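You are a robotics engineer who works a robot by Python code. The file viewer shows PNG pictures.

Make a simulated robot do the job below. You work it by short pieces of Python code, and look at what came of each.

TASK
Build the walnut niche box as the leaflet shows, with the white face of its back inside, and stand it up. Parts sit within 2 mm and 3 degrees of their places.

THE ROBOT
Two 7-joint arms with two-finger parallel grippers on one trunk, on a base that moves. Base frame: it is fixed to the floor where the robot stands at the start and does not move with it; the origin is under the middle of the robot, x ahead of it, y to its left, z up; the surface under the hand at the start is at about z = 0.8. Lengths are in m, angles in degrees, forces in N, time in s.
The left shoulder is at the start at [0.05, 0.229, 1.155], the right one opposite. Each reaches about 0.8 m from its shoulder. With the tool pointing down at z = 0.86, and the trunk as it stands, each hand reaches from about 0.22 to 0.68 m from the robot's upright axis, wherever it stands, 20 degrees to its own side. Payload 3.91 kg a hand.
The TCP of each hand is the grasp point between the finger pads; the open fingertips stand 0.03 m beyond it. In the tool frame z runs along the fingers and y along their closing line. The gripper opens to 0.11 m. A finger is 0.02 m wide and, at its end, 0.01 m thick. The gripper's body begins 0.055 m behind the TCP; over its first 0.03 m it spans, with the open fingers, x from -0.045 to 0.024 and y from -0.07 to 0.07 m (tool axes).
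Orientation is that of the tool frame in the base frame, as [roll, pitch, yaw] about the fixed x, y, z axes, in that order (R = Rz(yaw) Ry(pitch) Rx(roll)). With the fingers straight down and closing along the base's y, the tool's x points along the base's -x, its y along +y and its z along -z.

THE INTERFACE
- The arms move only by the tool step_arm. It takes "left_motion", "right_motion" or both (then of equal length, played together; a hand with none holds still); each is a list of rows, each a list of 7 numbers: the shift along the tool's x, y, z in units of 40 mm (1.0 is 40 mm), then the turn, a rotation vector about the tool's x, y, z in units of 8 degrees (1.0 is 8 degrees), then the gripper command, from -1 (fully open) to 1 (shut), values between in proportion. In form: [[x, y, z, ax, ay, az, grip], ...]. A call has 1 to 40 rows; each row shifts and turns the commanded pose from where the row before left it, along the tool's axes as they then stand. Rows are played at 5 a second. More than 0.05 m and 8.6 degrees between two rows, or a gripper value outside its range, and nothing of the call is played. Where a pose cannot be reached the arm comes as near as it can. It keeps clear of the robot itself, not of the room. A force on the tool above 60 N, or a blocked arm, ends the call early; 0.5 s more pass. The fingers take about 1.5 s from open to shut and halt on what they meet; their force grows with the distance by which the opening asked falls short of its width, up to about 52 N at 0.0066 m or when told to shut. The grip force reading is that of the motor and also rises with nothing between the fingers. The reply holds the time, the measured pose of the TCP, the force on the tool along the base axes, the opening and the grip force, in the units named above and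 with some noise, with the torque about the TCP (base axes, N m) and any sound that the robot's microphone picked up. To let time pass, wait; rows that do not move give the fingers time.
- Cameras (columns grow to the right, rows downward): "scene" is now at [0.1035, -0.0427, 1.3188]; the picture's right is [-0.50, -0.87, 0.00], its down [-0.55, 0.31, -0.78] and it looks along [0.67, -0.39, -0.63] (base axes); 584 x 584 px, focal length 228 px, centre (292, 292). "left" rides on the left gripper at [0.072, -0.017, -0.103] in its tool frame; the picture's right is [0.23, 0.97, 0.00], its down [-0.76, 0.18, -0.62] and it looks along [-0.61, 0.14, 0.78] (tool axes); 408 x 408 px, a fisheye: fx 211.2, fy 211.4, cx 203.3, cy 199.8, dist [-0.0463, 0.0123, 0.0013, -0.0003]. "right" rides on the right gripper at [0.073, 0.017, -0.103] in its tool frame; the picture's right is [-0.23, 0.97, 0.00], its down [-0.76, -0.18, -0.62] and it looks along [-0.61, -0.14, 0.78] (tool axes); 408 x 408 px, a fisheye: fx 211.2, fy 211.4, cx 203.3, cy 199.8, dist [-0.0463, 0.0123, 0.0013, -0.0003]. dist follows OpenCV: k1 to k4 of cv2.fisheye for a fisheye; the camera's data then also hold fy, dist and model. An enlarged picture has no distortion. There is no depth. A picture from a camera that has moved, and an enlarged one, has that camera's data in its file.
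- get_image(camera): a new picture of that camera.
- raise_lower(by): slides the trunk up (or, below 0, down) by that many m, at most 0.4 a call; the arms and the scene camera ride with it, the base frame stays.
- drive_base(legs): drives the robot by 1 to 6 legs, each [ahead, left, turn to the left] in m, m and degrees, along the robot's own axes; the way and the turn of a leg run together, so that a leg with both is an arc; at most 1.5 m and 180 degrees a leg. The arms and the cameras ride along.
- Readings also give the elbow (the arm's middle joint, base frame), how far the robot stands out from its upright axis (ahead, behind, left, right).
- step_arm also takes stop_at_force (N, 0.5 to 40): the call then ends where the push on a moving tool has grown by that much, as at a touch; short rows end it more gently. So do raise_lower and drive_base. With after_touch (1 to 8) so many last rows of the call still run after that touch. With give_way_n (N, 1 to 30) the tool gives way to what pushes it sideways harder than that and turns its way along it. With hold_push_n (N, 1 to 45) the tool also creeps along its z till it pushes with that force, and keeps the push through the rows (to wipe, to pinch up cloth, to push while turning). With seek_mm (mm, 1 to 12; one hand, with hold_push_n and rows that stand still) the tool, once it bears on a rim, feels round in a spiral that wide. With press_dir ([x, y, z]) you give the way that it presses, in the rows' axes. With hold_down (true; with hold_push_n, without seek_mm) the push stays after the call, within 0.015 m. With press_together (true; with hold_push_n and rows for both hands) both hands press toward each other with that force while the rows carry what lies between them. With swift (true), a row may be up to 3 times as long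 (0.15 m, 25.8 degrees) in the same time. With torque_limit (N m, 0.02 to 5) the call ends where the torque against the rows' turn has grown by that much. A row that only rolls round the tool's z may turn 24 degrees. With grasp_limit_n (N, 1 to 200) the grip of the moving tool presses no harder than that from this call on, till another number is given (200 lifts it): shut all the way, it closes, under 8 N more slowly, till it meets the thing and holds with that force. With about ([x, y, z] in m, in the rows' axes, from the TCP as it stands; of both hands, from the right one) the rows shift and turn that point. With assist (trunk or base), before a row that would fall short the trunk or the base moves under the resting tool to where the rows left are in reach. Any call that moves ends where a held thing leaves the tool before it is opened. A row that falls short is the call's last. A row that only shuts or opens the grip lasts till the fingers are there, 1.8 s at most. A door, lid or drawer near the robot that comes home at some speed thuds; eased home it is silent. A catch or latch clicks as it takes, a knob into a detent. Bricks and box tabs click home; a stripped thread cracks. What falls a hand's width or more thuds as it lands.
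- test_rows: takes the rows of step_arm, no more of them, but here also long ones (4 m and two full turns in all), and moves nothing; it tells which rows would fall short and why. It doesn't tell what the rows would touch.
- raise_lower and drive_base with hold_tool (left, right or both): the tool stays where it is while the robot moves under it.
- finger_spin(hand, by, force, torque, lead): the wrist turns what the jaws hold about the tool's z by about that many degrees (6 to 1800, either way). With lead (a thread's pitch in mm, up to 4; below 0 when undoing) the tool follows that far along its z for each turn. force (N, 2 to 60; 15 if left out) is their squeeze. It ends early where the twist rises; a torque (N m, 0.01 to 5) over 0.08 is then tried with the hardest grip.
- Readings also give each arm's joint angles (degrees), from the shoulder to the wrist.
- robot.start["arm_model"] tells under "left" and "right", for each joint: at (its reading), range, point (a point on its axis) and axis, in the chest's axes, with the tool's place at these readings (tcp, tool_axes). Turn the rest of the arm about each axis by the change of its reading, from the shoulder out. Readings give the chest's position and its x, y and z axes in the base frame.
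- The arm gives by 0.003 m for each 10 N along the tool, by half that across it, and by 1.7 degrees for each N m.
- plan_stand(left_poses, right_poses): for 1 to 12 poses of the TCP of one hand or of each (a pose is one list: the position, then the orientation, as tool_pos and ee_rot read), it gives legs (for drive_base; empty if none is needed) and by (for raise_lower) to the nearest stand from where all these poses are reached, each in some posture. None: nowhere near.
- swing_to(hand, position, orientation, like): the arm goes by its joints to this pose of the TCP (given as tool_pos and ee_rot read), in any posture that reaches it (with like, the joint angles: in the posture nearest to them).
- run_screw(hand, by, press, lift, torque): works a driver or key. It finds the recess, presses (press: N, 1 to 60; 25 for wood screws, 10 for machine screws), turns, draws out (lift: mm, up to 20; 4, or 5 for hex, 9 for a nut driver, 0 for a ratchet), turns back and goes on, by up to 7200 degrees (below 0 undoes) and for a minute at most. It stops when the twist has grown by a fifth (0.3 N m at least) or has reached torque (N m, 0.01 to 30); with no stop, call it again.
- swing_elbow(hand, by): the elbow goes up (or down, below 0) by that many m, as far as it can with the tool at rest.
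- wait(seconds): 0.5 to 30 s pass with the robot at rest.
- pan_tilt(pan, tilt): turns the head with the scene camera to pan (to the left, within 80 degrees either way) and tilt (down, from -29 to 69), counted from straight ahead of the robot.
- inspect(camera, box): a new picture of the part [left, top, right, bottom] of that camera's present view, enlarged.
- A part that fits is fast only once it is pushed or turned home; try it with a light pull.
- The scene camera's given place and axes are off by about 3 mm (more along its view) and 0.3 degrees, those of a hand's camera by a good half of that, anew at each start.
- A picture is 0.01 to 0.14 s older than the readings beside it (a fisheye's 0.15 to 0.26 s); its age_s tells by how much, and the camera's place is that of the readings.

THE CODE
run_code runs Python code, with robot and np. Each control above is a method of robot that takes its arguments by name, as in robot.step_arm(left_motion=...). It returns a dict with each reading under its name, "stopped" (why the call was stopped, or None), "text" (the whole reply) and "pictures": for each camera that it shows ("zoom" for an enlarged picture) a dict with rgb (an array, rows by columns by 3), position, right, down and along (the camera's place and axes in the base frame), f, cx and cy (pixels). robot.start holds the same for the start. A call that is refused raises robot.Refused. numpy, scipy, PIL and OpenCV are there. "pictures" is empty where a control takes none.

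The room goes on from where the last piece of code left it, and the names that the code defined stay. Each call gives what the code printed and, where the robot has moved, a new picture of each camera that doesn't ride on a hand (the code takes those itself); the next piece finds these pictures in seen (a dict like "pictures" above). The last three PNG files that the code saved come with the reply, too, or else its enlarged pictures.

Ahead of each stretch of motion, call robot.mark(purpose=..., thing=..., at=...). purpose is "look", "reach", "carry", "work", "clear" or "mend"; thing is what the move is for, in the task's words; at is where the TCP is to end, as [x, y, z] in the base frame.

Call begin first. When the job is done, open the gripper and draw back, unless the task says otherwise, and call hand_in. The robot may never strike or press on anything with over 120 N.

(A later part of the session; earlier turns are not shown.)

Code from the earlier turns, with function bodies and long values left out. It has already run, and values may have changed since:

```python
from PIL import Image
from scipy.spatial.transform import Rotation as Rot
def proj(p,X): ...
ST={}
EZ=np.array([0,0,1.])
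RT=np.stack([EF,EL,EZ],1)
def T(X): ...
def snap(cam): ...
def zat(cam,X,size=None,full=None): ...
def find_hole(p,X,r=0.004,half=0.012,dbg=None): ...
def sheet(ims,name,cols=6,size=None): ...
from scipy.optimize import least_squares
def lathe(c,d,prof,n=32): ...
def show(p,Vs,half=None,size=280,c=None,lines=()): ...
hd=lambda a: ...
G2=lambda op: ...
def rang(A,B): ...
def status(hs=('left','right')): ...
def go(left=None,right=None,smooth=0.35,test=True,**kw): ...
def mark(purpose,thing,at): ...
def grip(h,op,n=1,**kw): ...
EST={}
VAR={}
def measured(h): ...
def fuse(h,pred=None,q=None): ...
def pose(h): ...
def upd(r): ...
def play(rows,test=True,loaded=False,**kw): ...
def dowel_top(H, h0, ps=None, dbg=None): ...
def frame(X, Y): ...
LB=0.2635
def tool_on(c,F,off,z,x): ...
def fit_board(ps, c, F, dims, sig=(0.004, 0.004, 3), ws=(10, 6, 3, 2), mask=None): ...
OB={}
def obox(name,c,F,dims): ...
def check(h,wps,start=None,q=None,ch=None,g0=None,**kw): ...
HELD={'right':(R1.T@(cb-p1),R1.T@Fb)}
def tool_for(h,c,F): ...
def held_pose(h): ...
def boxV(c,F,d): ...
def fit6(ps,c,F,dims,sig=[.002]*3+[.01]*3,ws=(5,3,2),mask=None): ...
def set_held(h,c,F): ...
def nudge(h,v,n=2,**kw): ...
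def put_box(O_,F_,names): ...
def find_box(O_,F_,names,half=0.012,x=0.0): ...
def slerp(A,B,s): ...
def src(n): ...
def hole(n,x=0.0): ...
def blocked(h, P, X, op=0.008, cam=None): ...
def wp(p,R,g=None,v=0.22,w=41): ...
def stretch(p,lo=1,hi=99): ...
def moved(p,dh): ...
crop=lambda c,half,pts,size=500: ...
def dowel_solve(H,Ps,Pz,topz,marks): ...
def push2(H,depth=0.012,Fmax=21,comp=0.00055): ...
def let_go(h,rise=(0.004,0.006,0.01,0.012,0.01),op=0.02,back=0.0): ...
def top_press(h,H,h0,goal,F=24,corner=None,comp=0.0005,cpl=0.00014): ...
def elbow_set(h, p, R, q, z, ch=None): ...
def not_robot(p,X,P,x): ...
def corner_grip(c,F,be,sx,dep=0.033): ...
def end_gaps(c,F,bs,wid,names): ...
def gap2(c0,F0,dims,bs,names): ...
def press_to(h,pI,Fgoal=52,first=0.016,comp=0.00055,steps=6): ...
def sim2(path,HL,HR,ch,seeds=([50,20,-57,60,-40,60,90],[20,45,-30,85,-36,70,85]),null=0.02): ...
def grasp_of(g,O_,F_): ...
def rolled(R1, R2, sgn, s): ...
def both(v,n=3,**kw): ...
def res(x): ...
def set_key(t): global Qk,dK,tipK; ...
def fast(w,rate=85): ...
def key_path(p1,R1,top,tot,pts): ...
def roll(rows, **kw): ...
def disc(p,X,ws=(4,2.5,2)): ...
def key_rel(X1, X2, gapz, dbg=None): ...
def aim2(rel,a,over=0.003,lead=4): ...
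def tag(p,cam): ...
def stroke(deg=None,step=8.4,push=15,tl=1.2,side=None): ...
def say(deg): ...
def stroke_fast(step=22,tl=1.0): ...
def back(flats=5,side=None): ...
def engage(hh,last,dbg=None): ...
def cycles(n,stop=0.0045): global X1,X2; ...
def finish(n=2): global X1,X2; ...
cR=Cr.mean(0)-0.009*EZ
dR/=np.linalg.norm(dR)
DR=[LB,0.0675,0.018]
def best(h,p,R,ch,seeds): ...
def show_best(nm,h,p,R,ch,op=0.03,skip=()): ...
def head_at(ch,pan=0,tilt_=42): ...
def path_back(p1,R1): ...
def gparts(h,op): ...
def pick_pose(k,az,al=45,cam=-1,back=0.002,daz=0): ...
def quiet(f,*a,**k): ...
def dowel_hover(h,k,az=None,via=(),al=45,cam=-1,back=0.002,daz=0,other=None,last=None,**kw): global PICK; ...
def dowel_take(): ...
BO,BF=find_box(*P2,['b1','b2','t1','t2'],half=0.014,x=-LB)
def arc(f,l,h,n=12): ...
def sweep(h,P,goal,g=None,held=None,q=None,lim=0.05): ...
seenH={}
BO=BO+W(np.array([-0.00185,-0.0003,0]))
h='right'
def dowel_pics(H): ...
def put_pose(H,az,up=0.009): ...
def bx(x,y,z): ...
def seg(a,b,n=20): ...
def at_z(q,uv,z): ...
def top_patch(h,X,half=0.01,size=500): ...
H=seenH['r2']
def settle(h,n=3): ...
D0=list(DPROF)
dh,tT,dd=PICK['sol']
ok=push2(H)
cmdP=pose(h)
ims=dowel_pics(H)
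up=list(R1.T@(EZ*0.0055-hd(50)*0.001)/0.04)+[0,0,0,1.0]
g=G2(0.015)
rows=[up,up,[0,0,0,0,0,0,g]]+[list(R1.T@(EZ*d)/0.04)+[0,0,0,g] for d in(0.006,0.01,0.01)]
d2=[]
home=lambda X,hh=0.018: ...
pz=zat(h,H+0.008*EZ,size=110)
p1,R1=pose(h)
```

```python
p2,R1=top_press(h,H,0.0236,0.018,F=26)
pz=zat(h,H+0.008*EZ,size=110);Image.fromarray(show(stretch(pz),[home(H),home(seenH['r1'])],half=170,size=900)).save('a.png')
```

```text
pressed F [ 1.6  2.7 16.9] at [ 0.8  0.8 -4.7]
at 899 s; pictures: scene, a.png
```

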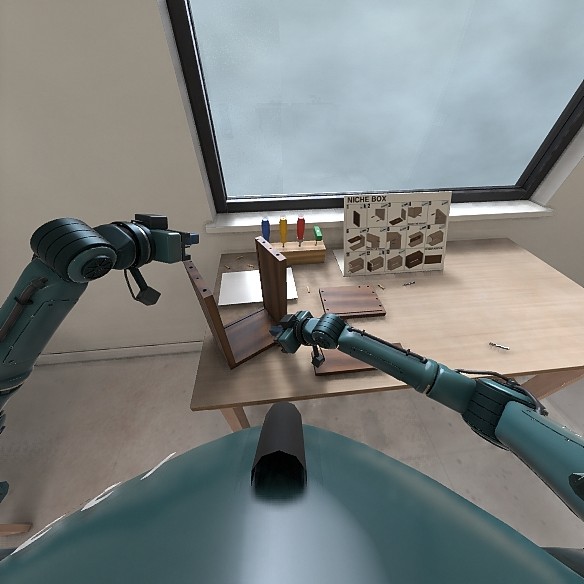

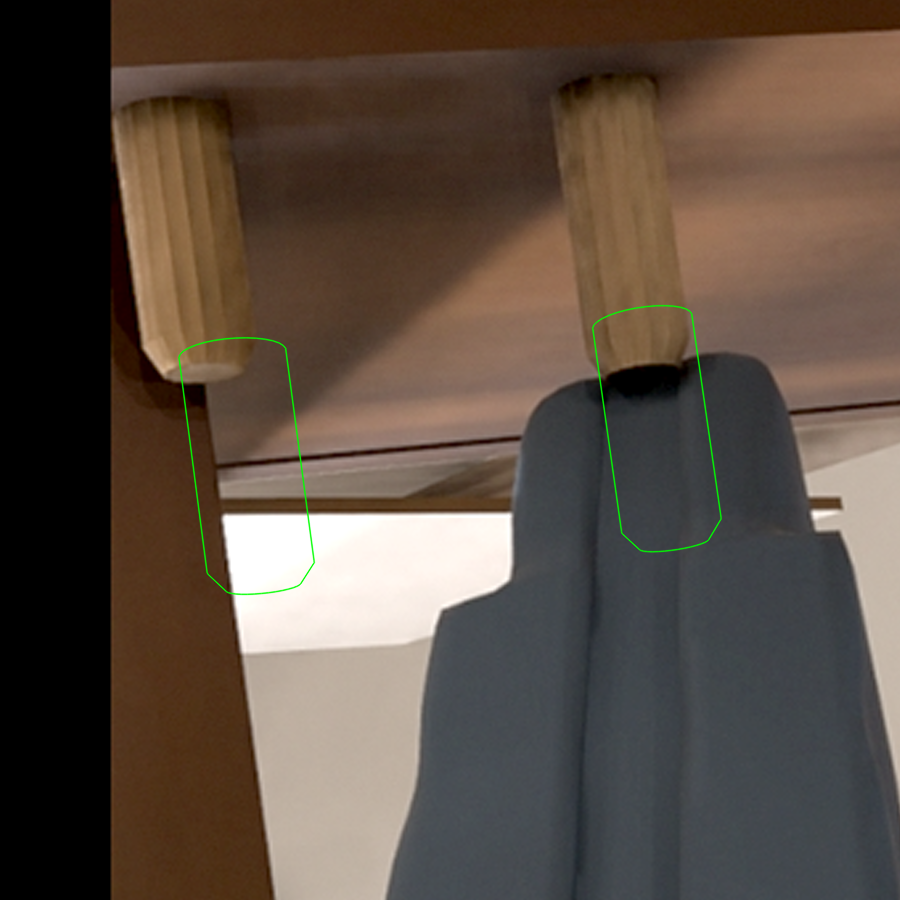

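```python
for i in range(3):
    nudge(h,-0.005*EZ-0.0004*hd(50),n=2);F=T(ST[h+'_force']);m=T(measured(h)[0]-p2);print(np.round(F,1),np.round(m*1000,1))
    if F[2]>27 or ST['stopped']: break
cmdP=pose(h);settle(h);pz=zat(h,H+0.008*EZ,size=110);EST[h]=cmdP;Image.fromarray(show(stretch(pz),[home(H),home(seenH['r1'])],half=170,size=900)).save('a.png')
```

```text
[ 1.8  3.8 21.3] [ 1.3  1.2 -7.4]
[ 3.9  4.7 24.8] [ 1.6  3.  -9.8]
[ 3.4  2.8 30.9] [  2.2   3.  -10.7]
at 901 s; pictures: scene, a.png
```

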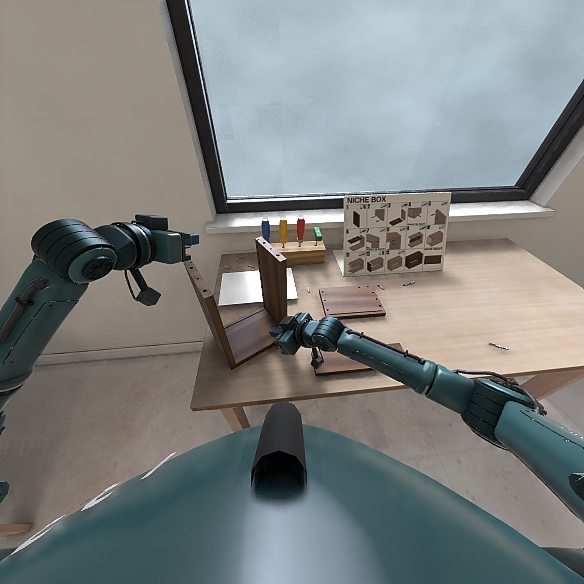

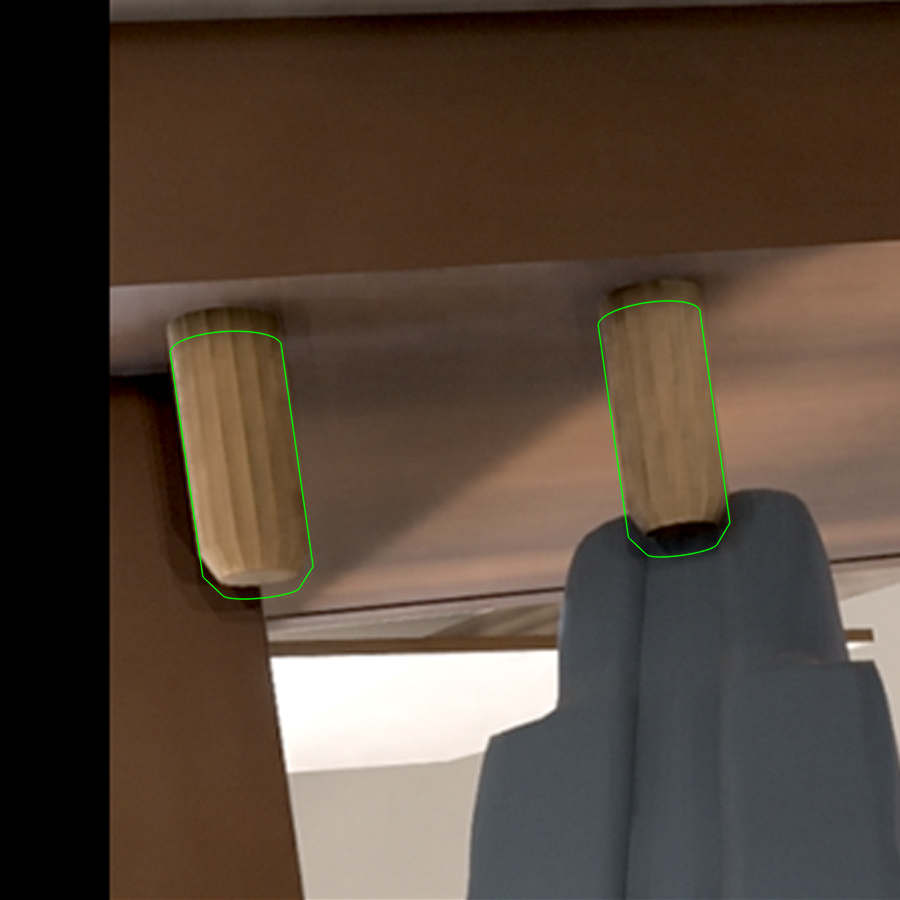

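```python
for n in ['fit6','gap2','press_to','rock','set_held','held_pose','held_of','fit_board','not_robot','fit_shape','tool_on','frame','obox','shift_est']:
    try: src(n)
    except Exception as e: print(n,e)
print(DR,T(cR),T(dR))
```

```text
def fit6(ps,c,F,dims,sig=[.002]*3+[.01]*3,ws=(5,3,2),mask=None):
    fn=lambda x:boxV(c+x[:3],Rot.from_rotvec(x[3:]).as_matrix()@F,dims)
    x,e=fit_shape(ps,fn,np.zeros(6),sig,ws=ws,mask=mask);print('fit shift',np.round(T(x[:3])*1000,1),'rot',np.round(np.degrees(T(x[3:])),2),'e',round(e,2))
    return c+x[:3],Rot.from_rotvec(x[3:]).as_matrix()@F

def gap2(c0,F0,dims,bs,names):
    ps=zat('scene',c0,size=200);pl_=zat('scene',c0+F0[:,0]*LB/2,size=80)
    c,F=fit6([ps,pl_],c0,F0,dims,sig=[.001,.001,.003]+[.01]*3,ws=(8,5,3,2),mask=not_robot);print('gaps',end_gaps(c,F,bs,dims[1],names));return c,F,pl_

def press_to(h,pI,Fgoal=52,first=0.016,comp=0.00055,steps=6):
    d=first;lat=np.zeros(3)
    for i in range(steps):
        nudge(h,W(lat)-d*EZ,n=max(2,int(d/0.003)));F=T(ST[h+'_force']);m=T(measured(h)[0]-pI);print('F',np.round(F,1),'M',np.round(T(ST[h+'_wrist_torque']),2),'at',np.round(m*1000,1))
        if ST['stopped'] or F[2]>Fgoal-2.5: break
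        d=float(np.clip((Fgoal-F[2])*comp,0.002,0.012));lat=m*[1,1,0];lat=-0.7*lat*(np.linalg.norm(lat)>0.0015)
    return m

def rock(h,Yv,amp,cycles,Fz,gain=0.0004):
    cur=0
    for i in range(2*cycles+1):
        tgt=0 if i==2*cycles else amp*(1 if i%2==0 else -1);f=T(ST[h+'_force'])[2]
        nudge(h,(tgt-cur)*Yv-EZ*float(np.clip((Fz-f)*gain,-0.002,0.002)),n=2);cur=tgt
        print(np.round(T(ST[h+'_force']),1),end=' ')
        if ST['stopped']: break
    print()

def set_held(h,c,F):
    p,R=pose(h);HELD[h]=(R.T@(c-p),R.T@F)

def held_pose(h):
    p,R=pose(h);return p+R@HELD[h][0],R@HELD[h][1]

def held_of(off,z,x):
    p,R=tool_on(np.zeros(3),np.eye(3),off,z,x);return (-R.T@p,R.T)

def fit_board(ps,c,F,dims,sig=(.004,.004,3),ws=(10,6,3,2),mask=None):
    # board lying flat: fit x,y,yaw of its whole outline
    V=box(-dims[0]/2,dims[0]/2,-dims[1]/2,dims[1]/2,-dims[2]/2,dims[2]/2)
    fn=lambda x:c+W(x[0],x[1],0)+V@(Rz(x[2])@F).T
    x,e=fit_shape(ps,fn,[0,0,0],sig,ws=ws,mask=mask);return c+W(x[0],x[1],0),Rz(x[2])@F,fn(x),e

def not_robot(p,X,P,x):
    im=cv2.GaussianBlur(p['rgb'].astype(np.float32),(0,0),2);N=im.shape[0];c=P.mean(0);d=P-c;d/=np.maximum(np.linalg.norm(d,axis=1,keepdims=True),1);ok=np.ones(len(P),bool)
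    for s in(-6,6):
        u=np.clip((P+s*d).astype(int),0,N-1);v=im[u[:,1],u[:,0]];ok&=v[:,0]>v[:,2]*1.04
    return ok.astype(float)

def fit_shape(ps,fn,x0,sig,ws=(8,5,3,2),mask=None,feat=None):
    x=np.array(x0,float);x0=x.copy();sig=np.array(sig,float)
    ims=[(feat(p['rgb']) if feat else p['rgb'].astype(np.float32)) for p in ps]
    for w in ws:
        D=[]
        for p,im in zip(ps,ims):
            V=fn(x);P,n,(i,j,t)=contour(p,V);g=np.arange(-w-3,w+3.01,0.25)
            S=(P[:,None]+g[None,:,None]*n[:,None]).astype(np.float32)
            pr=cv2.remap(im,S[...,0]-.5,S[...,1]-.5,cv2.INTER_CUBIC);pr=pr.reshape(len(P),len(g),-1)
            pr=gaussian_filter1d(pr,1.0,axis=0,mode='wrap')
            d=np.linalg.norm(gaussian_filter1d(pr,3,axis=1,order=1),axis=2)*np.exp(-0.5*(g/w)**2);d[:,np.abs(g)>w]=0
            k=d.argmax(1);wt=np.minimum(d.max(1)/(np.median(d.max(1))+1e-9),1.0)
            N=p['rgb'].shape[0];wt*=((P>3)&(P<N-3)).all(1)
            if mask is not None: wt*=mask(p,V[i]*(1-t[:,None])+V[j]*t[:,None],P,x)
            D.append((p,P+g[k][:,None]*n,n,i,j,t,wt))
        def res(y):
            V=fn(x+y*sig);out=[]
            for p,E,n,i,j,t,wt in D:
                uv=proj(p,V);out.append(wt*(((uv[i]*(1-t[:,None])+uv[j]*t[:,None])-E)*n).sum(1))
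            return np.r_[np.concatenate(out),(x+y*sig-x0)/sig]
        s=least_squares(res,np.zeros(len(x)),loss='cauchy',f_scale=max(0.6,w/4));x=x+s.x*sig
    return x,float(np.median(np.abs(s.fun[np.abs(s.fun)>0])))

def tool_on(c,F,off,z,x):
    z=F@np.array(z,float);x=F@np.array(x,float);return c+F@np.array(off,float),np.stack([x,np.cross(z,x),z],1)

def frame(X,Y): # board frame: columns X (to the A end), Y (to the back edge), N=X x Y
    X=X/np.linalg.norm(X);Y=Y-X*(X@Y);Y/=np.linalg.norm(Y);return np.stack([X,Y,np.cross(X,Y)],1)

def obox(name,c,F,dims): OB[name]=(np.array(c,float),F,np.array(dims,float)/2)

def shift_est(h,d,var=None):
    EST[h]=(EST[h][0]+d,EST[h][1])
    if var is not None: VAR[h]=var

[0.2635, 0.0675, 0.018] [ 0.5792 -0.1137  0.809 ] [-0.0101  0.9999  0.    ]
at 901 s; pictures: none, as the robot has not moved
```

```python
FR=frame(-dR,np.cross(EZ,-dR));print(np.round(RT.T@FR,3))
FRg=np.stack([BF[:,0],BF[:,2],-BF[:,1]],1);cRg=bx(-LB/2,-0.131,0.16625);print(np.linalg.det(FRg))
obox('d_r2',seenH['r2']+0.009*EZ,BF,[0.018,0.008,0.008])
p1,R1=pose(h);p1=p1+0.028*EZ;Yb=BF[:,1]
for sx in(1,-1):
  for xo in(-0.028,0.0):
    off=[xo,0,0.0225]
    pg,Rg=tool_on(cR,FR,off,[0,0,-1],[sx,0,0]);pp,Rp=tool_on(cRg,FRg,off,[0,0,-1],[sx,0,0])
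    w=fast([wp(p1-0.03*hd(50)+0.02*EZ,R1,v=0.15),wp(pg+0.06*EZ,Rg,G2(0.09))],70)+[wp(pg,Rg,v=0.1)]
    print('--',sx,xo);s=check(h,w,start=(p1,R1),g0=1.0,lim=0.02)
    Vh=[(boxV(cR,FR,DR)-pg)@Rg]
    w2=[wp(pg+0.05*EZ,Rg,v=0.15),wp(pg*0.8+0.2*(pp-0.06*Yb)+0.13*EZ,slerp(Rg,Rp,0.35)),wp(pg*0.4+0.6*(pp-0.06*Yb)+0.10*EZ,slerp(Rg,Rp,0.75)),wp(pp-0.05*Yb+0.03*EZ,Rp),wp(pp-0.003*Yb+0.025*EZ,Rp,v=0.08)]
    s2=check(h,w2,start=(pg,Rg),q=s['q'][-1],g0=G2(0.0675),lim=0.02,held=Vh,skip=('rail',));print(np.round(T(pp),3),np.round(T(s2['elbow'][-1]),2),'head view of the foot',round(blocked(h,(pp+0.025*EZ,Rp),seenH['r2']+0.02*EZ,0.07)*1000),round(blocked(h,(pp+0.025*EZ,Rp),seenH['r1']+0.02*EZ,0.07)*1000))
```

```text
[[ 0.01  1.    0.  ]
 [-1.    0.01  0.  ]
 [ 0.    0.    1.  ]]
1.0
-- 1 -0.028
right n 11 err 0.0 margin 35 elbow z min 1.01 q end [60, 38, -88, 93, 65, -76, -38]
right clear: finger-table 1@10, finger-d_r2 8@0, finger-rail 10@9, finger-d_r1 13@0
right n 20 err 0.0 margin 18 elbow z min 0.94 q end [13, 16, -42, 107, -17, -19, 37]
right clear: held-xtop 4@19, finger-xtop 5@19, held-d_r1 7@19, held-d_r2 7@19, held-table 9@0, finger-table 10@0
[0.655 0.095 0.978] [ 0.26 -0.19  0.94] head view of the foot 3 0
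-- 1 0.0
right n 11 err 0.0 margin 36 elbow z min 1.01 q end [60, 41, -87, 93, 66, -75, -42]
right clear: finger-table 1@10, finger-d_r2 9@0, finger-rail 10@9, finger-d_r1 13@0
right n 20 err 0.0 margin 19 elbow z min 0.93 q end [10, 13, -40, 102, -16, -13, 32]
right clear: held-xtop 4@19, finger-xtop 5@19, held-d_r1 7@19, held-d_r2 7@19, held-table 9@0, finger-table 10@0
[0.655 0.095 0.95 ] [ 0.24 -0.17  0.93] head view of the foot 0 0
-- -1 -0.028
right n 17 err 0.0 margin 1 elbow z min 0.96 q end [23, 17, -30, 93, 26, -105, 114]
right clear: finger-table 1@16, finger-d_r2 8@0, finger-rail 10@15, finger-d_r1 13@0
right n 20 err 0.0 margin 4 elbow z min 0.92 q end [-1, -9, -19, 107, 38, -26, 136]
right clear: held-xtop 4@19, finger-xtop 5@19, held-d_r1 7@19, held-d_r2 7@19, held-table 9@0, finger-table 10@0
[0.655 0.095 0.978] [ 0.2  -0.06  0.93] head view of the foot 3 0
-- -1 0.0
right n 17 err 0.0 margin 2 elbow z min 0.97 q end [23, 21, -29, 93, 29, -103, 113]
right clear: finger-table 1@16, finger-d_r2 8@0, finger-rail 10@15, finger-d_r1 13@0
right n 20 err 0.0 margin 6 elbow z min 0.92 q end [-1, -6, -20, 102, 45, -21, 131]
right clear: held-xtop 4@19, finger-xtop 5@19, held-d_r1 7@19, held-d_r2 7@19, held-table 9@0, finger-table 10@0
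[0.655 0.095 0.95 ] [ 0.2  -0.07  0.92] head view of the foot 0 0
at 901 s; pictures: none, as the robot has not moved
```

```python
cam0=snap('scene')['position'];print(np.round(T(cam0),3))
for xo in(-0.028,-0.04,-0.055,-0.07):
    pp,Rp=tool_on(cRg,FRg,[xo,0,0.0225],[0,0,-1],[1,0,0])
    print(xo,[round(blocked(h,(pp+0.023*EZ,Rp),X,0.07,cam0)*1000) for X in (bx(-0.023,-.14,.1325),bx(-0.023,-.14,.15),bx(-0.023,-.14,.18),bx(-0.023,-.14,.2),bx(-0.0,-.135,.15),bx(-0.0,-.135,.182))])
```

```text
[0.267 0.111 1.39 ]
-0.028 [14, 2, 0, 0, 7, 0]
-0.04 [17, 5, 0, 0, 10, 0]
-0.055 [22, 10, 0, 0, 15, 0]
-0.07 [26, 15, 0, 0, 19, 1]
at 901 s; pictures: none, as the robot has not moved
```

```python
off=[-0.04,0,0.0225];pg,Rg=tool_on(cR,FR,off,[0,0,-1],[1,0,0])
p1,R1=pose(h);mark('reach','rail',pg)
w=[wp(p1+0.03*EZ+0.004*hd(50),R1,v=0.07)]+fast([wp(p1+0.05*EZ-0.03*hd(50),R1,v=0.15),wp(pg+0.06*EZ,Rg,G2(0.092))],65)+[wp(pg+0.03*EZ,Rg,v=0.1)]
r=go(right=w,swift=True,loaded=True);print(r['stopped']);upd(robot.wait(seconds=0.5));settle(h);status([h])
ps=zat('scene',cR,size=130);pz=snap(h)
c_,F_,V_,e=fit_board([ps],cR,FR,DR,mask=not_robot);print(np.round(T(c_-cR)*1000,2),rang(F_,FR),e)
sheet([show(ps,[V_],size=700),show(pz,[],half=204,size=700,c=(204,204),lines=[seg(V_[i],V_[j]) for i in range(8) for j in range(i) if abs(V_[i][2]-0.818)+abs(V_[j][2]-0.818)<0.002 and np.linalg.norm(V_[i]-V_[j])<0.265])],'a.png',cols=2)
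```

```text
None
right T [579.6 -73.7 862.2] z [ 0.004  0.    -1.   ] x [ 0.012 -1.    -0.   ] F [0.1 0.6 0.6] M [-0.01 -0.04  0.  ] w 0.0914 gf 0.0 q [60, 38, -83, 97, 65, -82, -36] el [ 0.39 -0.31  1.11]
[0.55 0.74 0.  ] 0.07192281527577753 0.008785173596639351
at 904 s; pictures: scene, a.png
```

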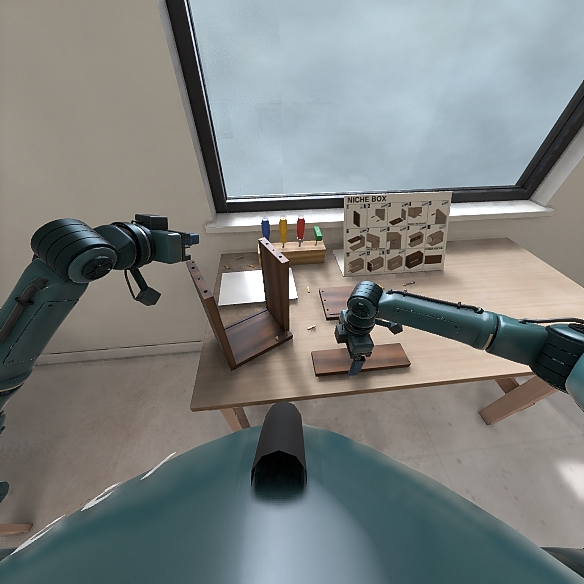

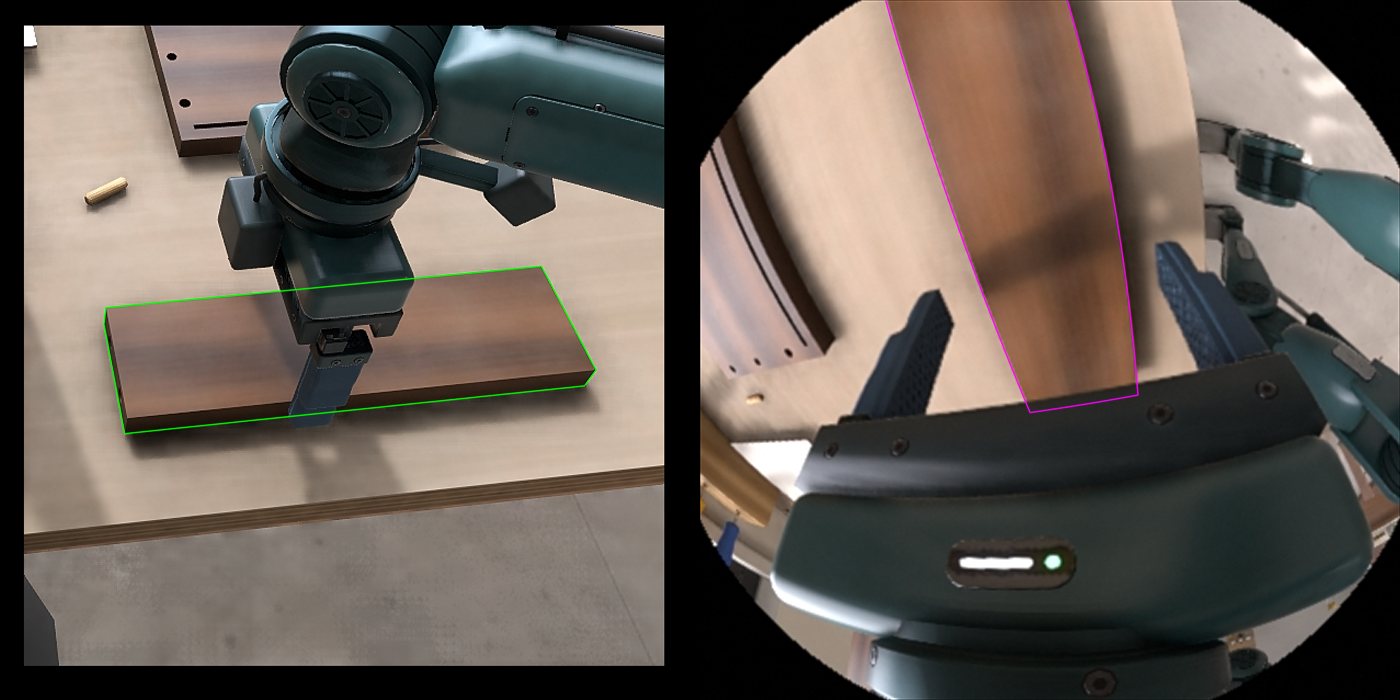

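```python
cR,FR=c_,F_
BO_old,BF_old=BO.copy(),BF.copy()
BO,BF=find_box(BO,BF,['b1','b2','t1','t2'],half=0.02,x=-LB);put_box(BO,BF,['A','bot','top']);print(np.round(T(BO-BO_old)*1000,1),np.round(T(hole('r1')-seenH['r1'])*1000,1))
q=zat('scene',hole('r1'),size=60);Image.fromarray(show(q,[home(hole('r1')),home(hole('r2'))],half=200,size=700)).save('a.png')
```

```text
box seen ['b1', 'b2', 't1', 't2'] err 0.21 O [708.8 308.2 818. ] turn -2.34
[ 0.4 -6.8  0. ] [-8.7 -5.6  0. ]
at 904 s; pictures: a.png
```

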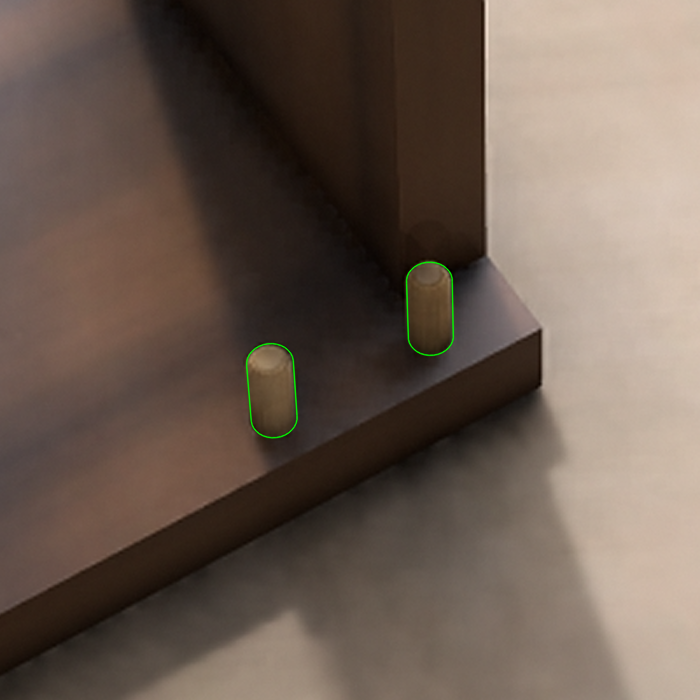

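```python
for n in('r1','r2'): obox('d_'+n,hole(n)+0.009*EZ,BF,[0.018,0.008,0.008])
FRg=np.stack([BF[:,0],BF[:,2],-BF[:,1]],1);cRg=bx(-LB/2,-0.131,0.16625);Yb=BF[:,1]
pg,Rg=tool_on(cR,FR,off,[0,0,-1],[1,0,0])
go(right=[wp(pg+0.008*EZ,Rg,G2(0.082),v=0.08),wp(pg,Rg,v=0.04)],smooth=0.2);print(np.round(T(ST[h+'_force']),1))
grip(h,None);print(ST[h+'_grip_width'],np.round(T(ST[h+'_force']),1));settle(h)
c_,F_,V_,e=fit_board([zat('scene',cR,size=130)],cR,FR,DR,mask=not_robot);print(np.round(T(c_-cR)*1000,2),rang(F_,FR));set_held(h,c_,F_);print(np.round(HELD[h][0]*1000,1),np.round(HELD[h][1],3))
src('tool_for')
```

```text
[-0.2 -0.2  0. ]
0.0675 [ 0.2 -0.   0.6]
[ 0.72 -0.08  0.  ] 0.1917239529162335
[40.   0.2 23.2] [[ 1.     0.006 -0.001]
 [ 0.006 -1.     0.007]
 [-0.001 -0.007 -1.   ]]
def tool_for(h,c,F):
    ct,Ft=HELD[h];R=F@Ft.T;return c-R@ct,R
at 907 s; pictures: scene, 2381_zoom.png
```

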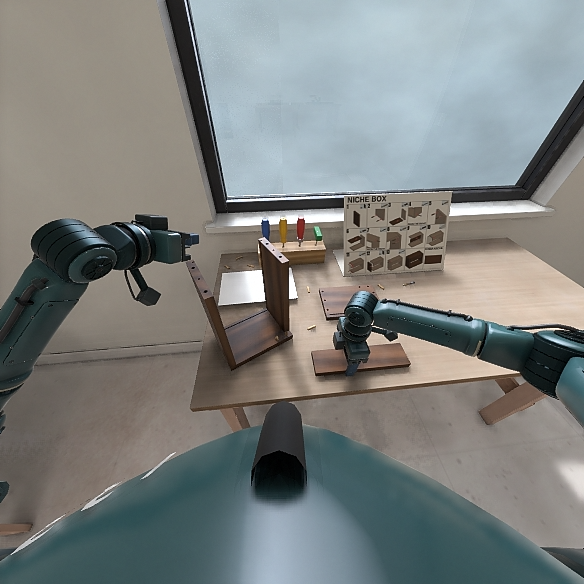

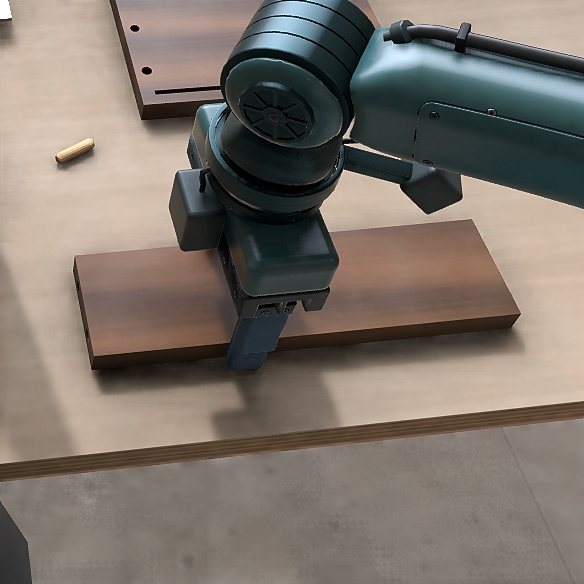

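```python
pg,Rg=pose(h);pp,Rp=tool_for(h,cRg,FRg);Vh=[(boxV(*held_pose(h),DR)-pg)@Rg]
w2=[wp(pg+0.05*EZ,Rg,v=0.12),wp(pg*0.8+0.2*(pp-0.06*Yb)+0.13*EZ,slerp(Rg,Rp,0.33)),wp(pg*0.4+0.6*(pp-0.06*Yb)+0.10*EZ,slerp(Rg,Rp,0.75)),wp(pp-0.045*Yb+0.032*EZ,Rp),wp(pp-0.004*Yb+0.025*EZ,Rp,v=0.08)]
s2=check(h,w2,lim=0.02,held=Vh,skip=('rail',));assert s2['err']<0.001
mark('carry','rail',pp);r=go(right=w2);print(r['stopped']);OB.pop('rail');upd(robot.wait(seconds=1.0));settle(h);status([h])
c0,F0=held_pose(h);ps=zat('scene',c0,size=130);pf=zat('scene',c0+F0[:,0]*LB/2,size=40);pt=zat('scene',c0-F0[:,0]*LB/2,size=48)
sheet([show(q,[boxV(c0,F0,DR),home(hole('r1')),home(hole('r2'))],half=292,size=600,c=(292,292)) for q in(ps,pf,pt)],'a.png',cols=3)
```

```text
right n 20 err 0.0 margin 15 elbow z min 0.94 q end [12, 16, -43, 111, -21, -23, 39]
right clear: held-xtop 5@19, held-table 7@0, held-d_r2 7@19, held-d_r1 7@19, finger-xtop 7@19, finger-table 9@0
None
right T [ 641.2   88.5 1014.7] z [0.889 0.459 0.001] x [ 0.006 -0.011 -1.   ] F [ 0.6 -0.4 -2.4] M [-0.05  0.04  0.04] w 0.0675 gf 51.6 q [10, 15, -41, 111, -18, -23, 34] el [ 0.25 -0.18  0.94]
at 912 s; pictures: scene, a.png
```

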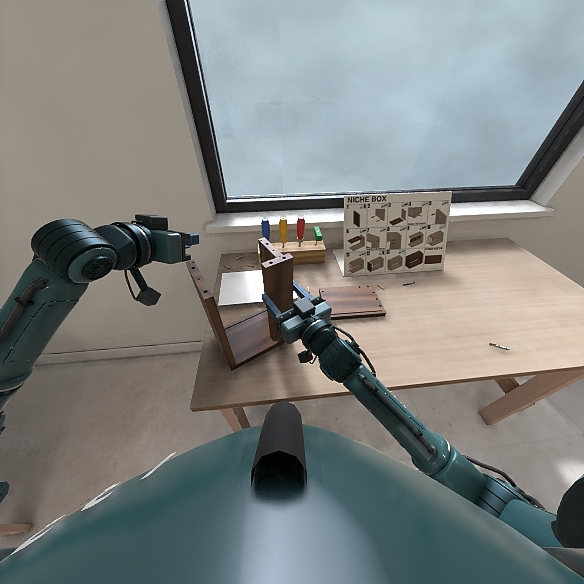

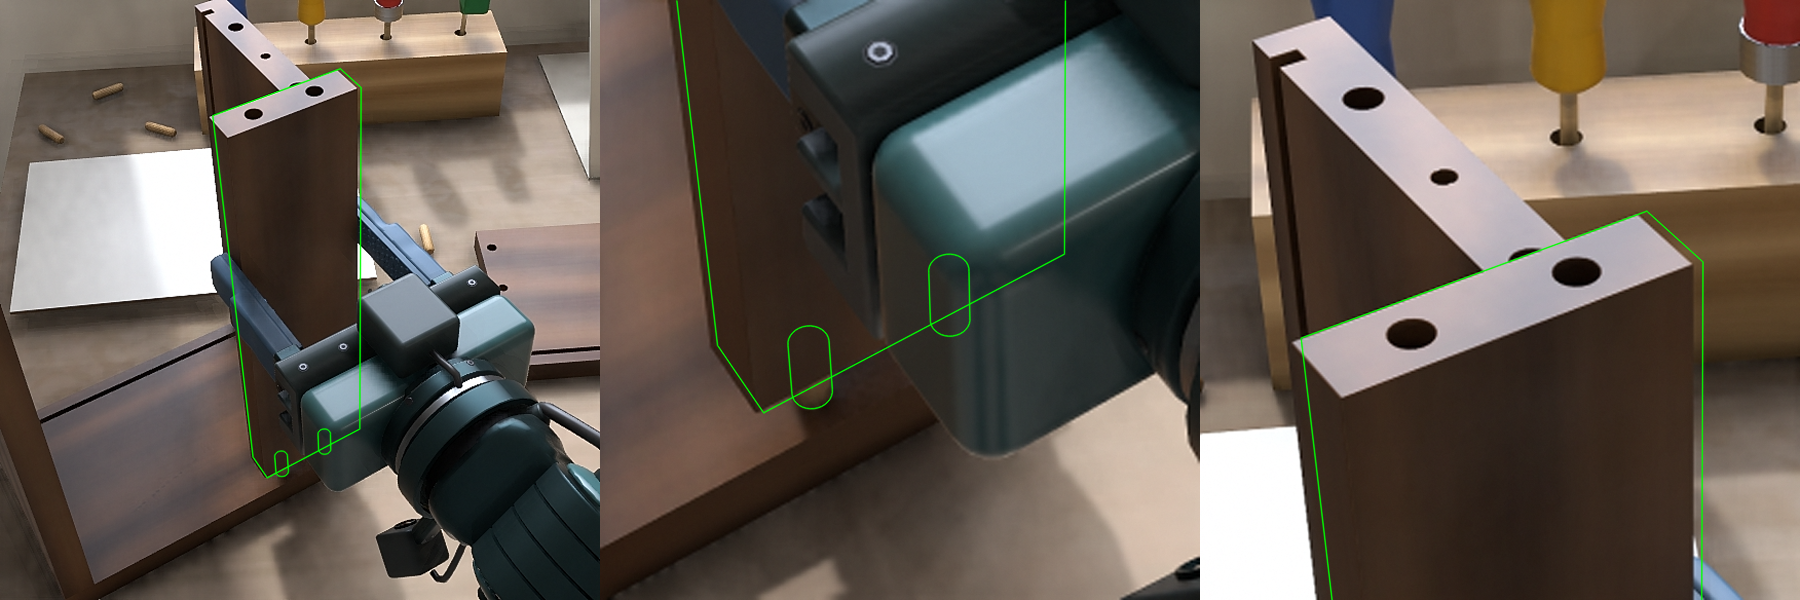

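```python
def corner(c,F,d,s): return c+F@(np.array(s)*np.array(d)/2)
c1,F1=fit6([ps,pf,pt],c0,F0,DR,sig=[.002,.002,.0007]+[.01]*3,ws=(10,6,3,2),mask=not_robot)
def inbox(c,F,pts): return np.round(np.array([BF.T@(c+F@np.array(p)-BO) for p in pts])*1000,2)
ends=[(LB/2,0.016,0),(LB/2,-0.016,0),(-LB/2,0.016,0),(-LB/2,-0.016,0)];print(inbox(c1,F1,ends))
pf2=zat('scene',corner(c0,F0,DR,[1,-1,0]),size=24);pz=snap(h)
def edges(c,F,d):
    S=[(i,j,k) for i in(-1,1) for j in(-1,1) for k in(-1,1)];return [seg(corner(c,F,d,a),corner(c,F,d,b)) for a in S for b in S if a<b and sum(x!=y for x,y in zip(a,b))==1]
sheet([show(stretch(pf2),[home(hole('r2'))],half=292,size=600,c=(292,292),lines=edges(c1,F1,DR)),show(pt,[lathe(c1+F1@np.array(e),EZ,[(0,.004)]) for e in ends[2:]],half=292,size=600,c=(292,292),lines=edges(c1,F1,DR)),show(pz,[],half=204,size=600,c=(204,204),lines=edges(c1,F1,DR))],'a.png',cols=3)
```

```text
fit shift [-2.6  1.6  2. ] rot [-0.22 -0.58 -0.34] e 0.23
[[ -27.12 -137.    180.96]
 [ -26.65 -136.85  148.96]
 [-290.58 -138.71  177.06]
 [-290.11 -138.56  145.06]]
at 912 s; pictures: a.png
```

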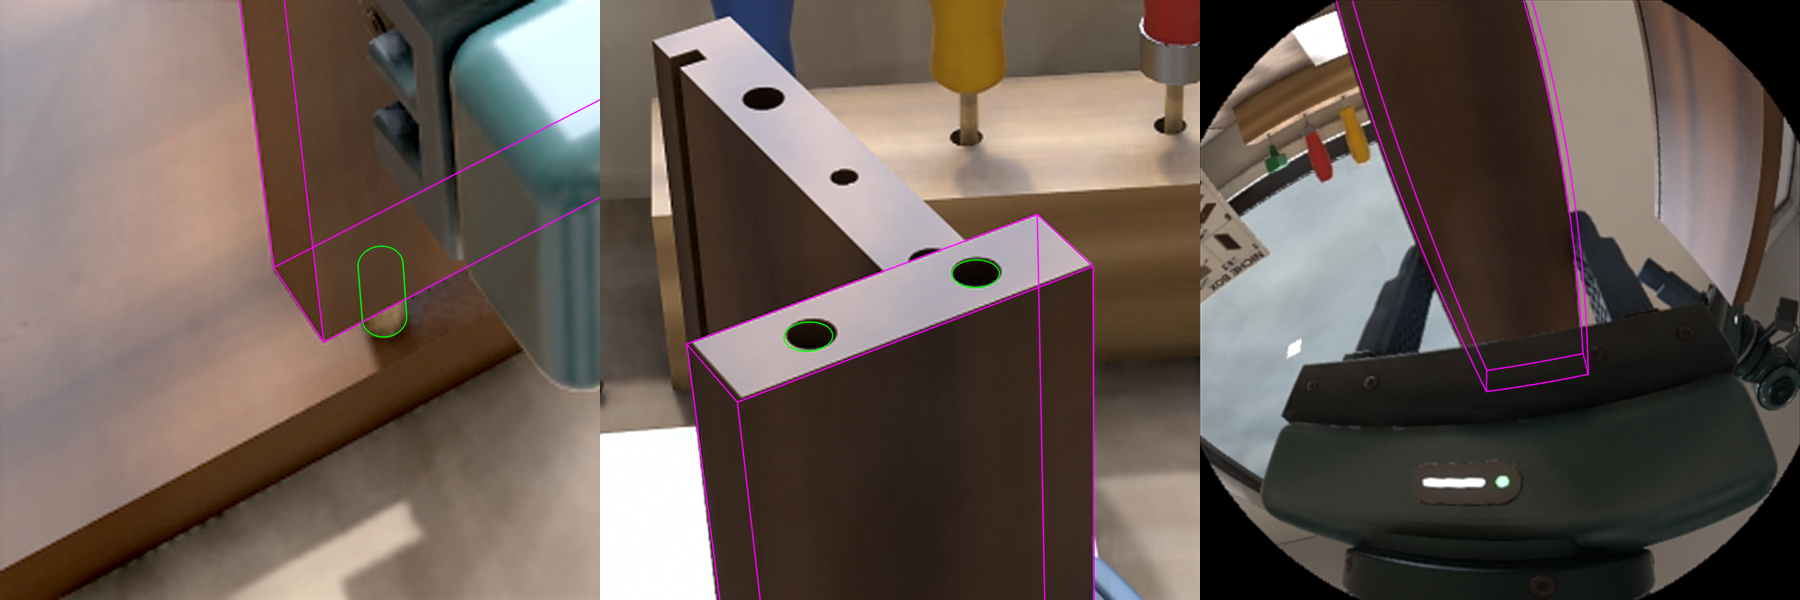

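```python
print(inbox(c0,F0,ends))
c1,F1=fit6([ps,pf2,pt],c0,F0,DR,sig=[.002,.002,.00002]+[.01]*3,ws=(10,6,3,2),mask=not_robot);print(inbox(c1,F1,ends))
for e in ends[2:]:
    X=c1+F1@np.array(e);h_=find_hole(pt,X,half=0.008);print(np.round(BF.T@(h_['X']-BO)*1000,2),h_['r'],h_['rms'])
sheet([show(stretch(pf2),[home(hole('r2'))],half=150,size=700,c=(292,292),lines=edges(c1,F1,DR)),show(pt,[lathe(c1+F1@np.array(e),EZ,[(0,.004)]) for e in ends[2:]],half=230,size=700,c=(292,292),lines=edges(c1,F1,DR))],'a.png',cols=2)
```

```text
[[ -25.02 -136.23  182.56]
 [ -24.8  -136.27  150.56]
 [-288.51 -136.05  180.79]
 [-288.3  -136.09  148.79]]
fit shift [-2.8  1.7  2.1] rot [-0.22 -0.61 -0.29] e 0.24
[[ -27.3  -137.05  180.87]
 [ -26.82 -136.93  148.88]
 [-290.77 -138.91  176.93]
 [-290.29 -138.79  144.93]]
[-290.77 -138.63  177.3 ] 0.004172647268247222 2.6601907434220706e-05
[-290.29 -138.44  145.75] 0.004173026591153223 2.7228079557729146e-05
at 912 s; pictures: a.png
```

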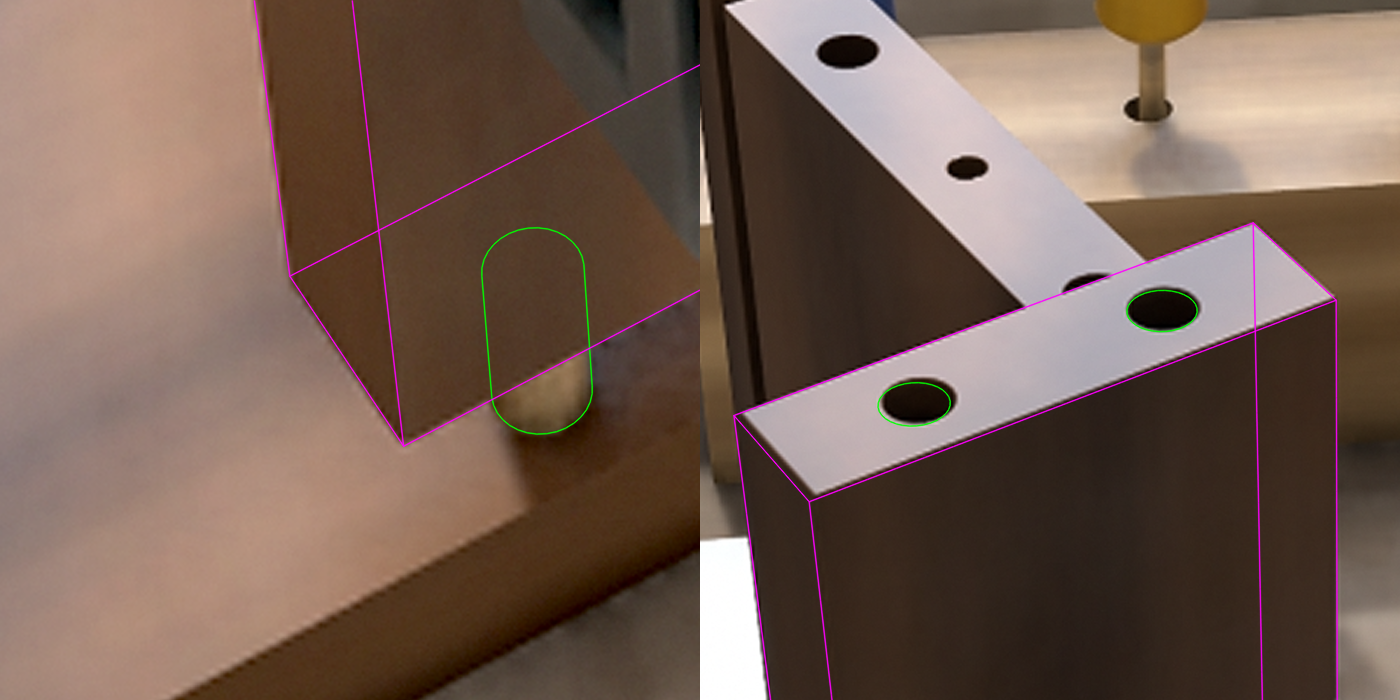

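```python
def pnp(c,F,obs,sig=[.002,.002,.0006,.01,.01,.01]):
    # obs: (picture, point in the part's frame, pixel, sd in mm)
    sig=np.array(sig);fn=lambda x:(c+x[:3]*sig[:3],Rot.from_rotvec(x[3:]*sig[3:]).as_matrix()@F)
    def res(x):
        c_,F_=fn(x);r=[x]
        for p,P,uv,sd in obs:
            X=c_+F_@np.array(P);r.append((proj(p,X)[0]-uv)*np.linalg.norm(X-p['position'])/p['f']*1000/sd)
        return np.concatenate(r)
    s=least_squares(res,np.zeros(6),jac=lambda x:np.stack([(res(x+0.02*e)-res(x-0.02*e))/0.04 for e in np.eye(6)],1));print('pnp shift',np.round(T(s.x[:3]*sig[:3])*1000,2),'rot',np.round(np.degrees(T(s.x[3:]*sig[3:])),2),'res',np.round(s.fun[6:],1));return fn(s.x)
obs=[(pt,e,find_hole(pt,c0+F0@np.array(e),half=0.008)['uv'],0.1) for e in ends[2:]]
hx=np.array(DR)/2
obs+=[(pf2,hx*[1,-1,-1],crop((292,292),150,[(288,277)],700)[0],0.25),(pf2,hx*[1,-1,1],crop((292,292),150,[(403,445)],700)[0],0.2)]
c1,F1=pnp(c0,F0,obs);print(inbox(c1,F1,ends))
sheet([show(stretch(pf2),[home(hole('r2'))],half=150,size=700,c=(292,292),lines=edges(c1,F1,DR)),show(pt,[lathe(c1+F1@np.array(e),EZ,[(0,.004)]) for e in ends[2:]],half=230,size=700,c=(292,292),lines=edges(c1,F1,DR))],'a.png',cols=2)
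```

```text
pnp shift [-0.14  1.57 -0.16] rot [-0.07 -0.16  0.04] res [ 0.2 -0.2 -0.2  0.2  0.1  0.  -0.1  0. ]
[[ -24.9  -135.37  181.4 ]
 [ -24.61 -135.44  149.4 ]
 [-288.39 -135.71  179.02]
 [-288.1  -135.78  147.02]]
at 912 s; pictures: a.png
```

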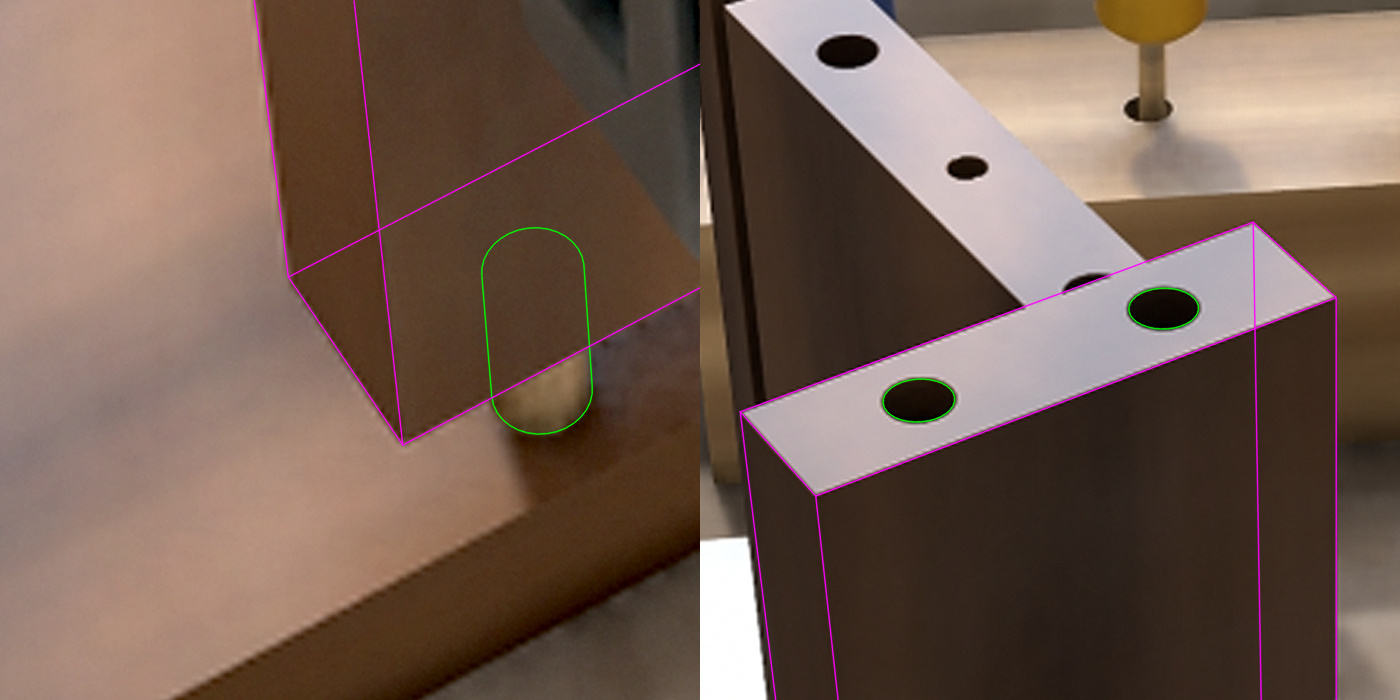

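```python
set_held(h,c1,F1);pp,Rp=tool_for(h,cRg-0.0002*BF[:,2],FRg);mark('work','rail',pp)
go(right=[wp(pp+0.0215*EZ,Rp,v=0.02),wp(pp+0.019*EZ,Rp,v=0.012),wp(pp+0.010*EZ,Rp,v=0.012)],smooth=0.2,loaded=True)
upd(robot.wait(seconds=0.5));print(np.round(T(ST[h+'_force']),1),np.round(T(ST[h+'_wrist_torque']),2),np.round(BF.T@(measured(h)[0]-pp)*1000,1))
def rail_look():
    cmdP=pose(h);v=VAR[h];settle(h);c0,F0=held_pose(h);EST[h]=cmdP;VAR[h]=v
    pf2=zat('scene',corner(c0,F0,DR,[1,-1,0]),size=24);pt=zat('scene',c0-F0[:,0]*LB/2,size=48);print(inbox(c0,F0,ends))
    sheet([show(stretch(pf2),[home(hole('r2'))],half=150,size=700,c=(292,292),lines=edges(c0,F0,DR)),show(pt,[lathe(hole(n,-LB),EZ,[(0,.004)]) for n in('t1','t2')],half=280,size=700,c=(292,292),lines=edges(c0,F0,DR))],'a.png',cols=2);return c0,F0,pf2,pt
c0,F0,pf2,pt=rail_look()
```

```text
[-3.6  0.2  7.8] [-0.05  0.27  0.09] [-14.6   0.   -0.3]
[[ -14.62 -130.29  181.06]
 [ -14.75 -130.26  149.06]
 [-278.12 -131.32  182.09]
 [-278.24 -131.29  150.09]]
at 914 s; pictures: scene, a.png
```

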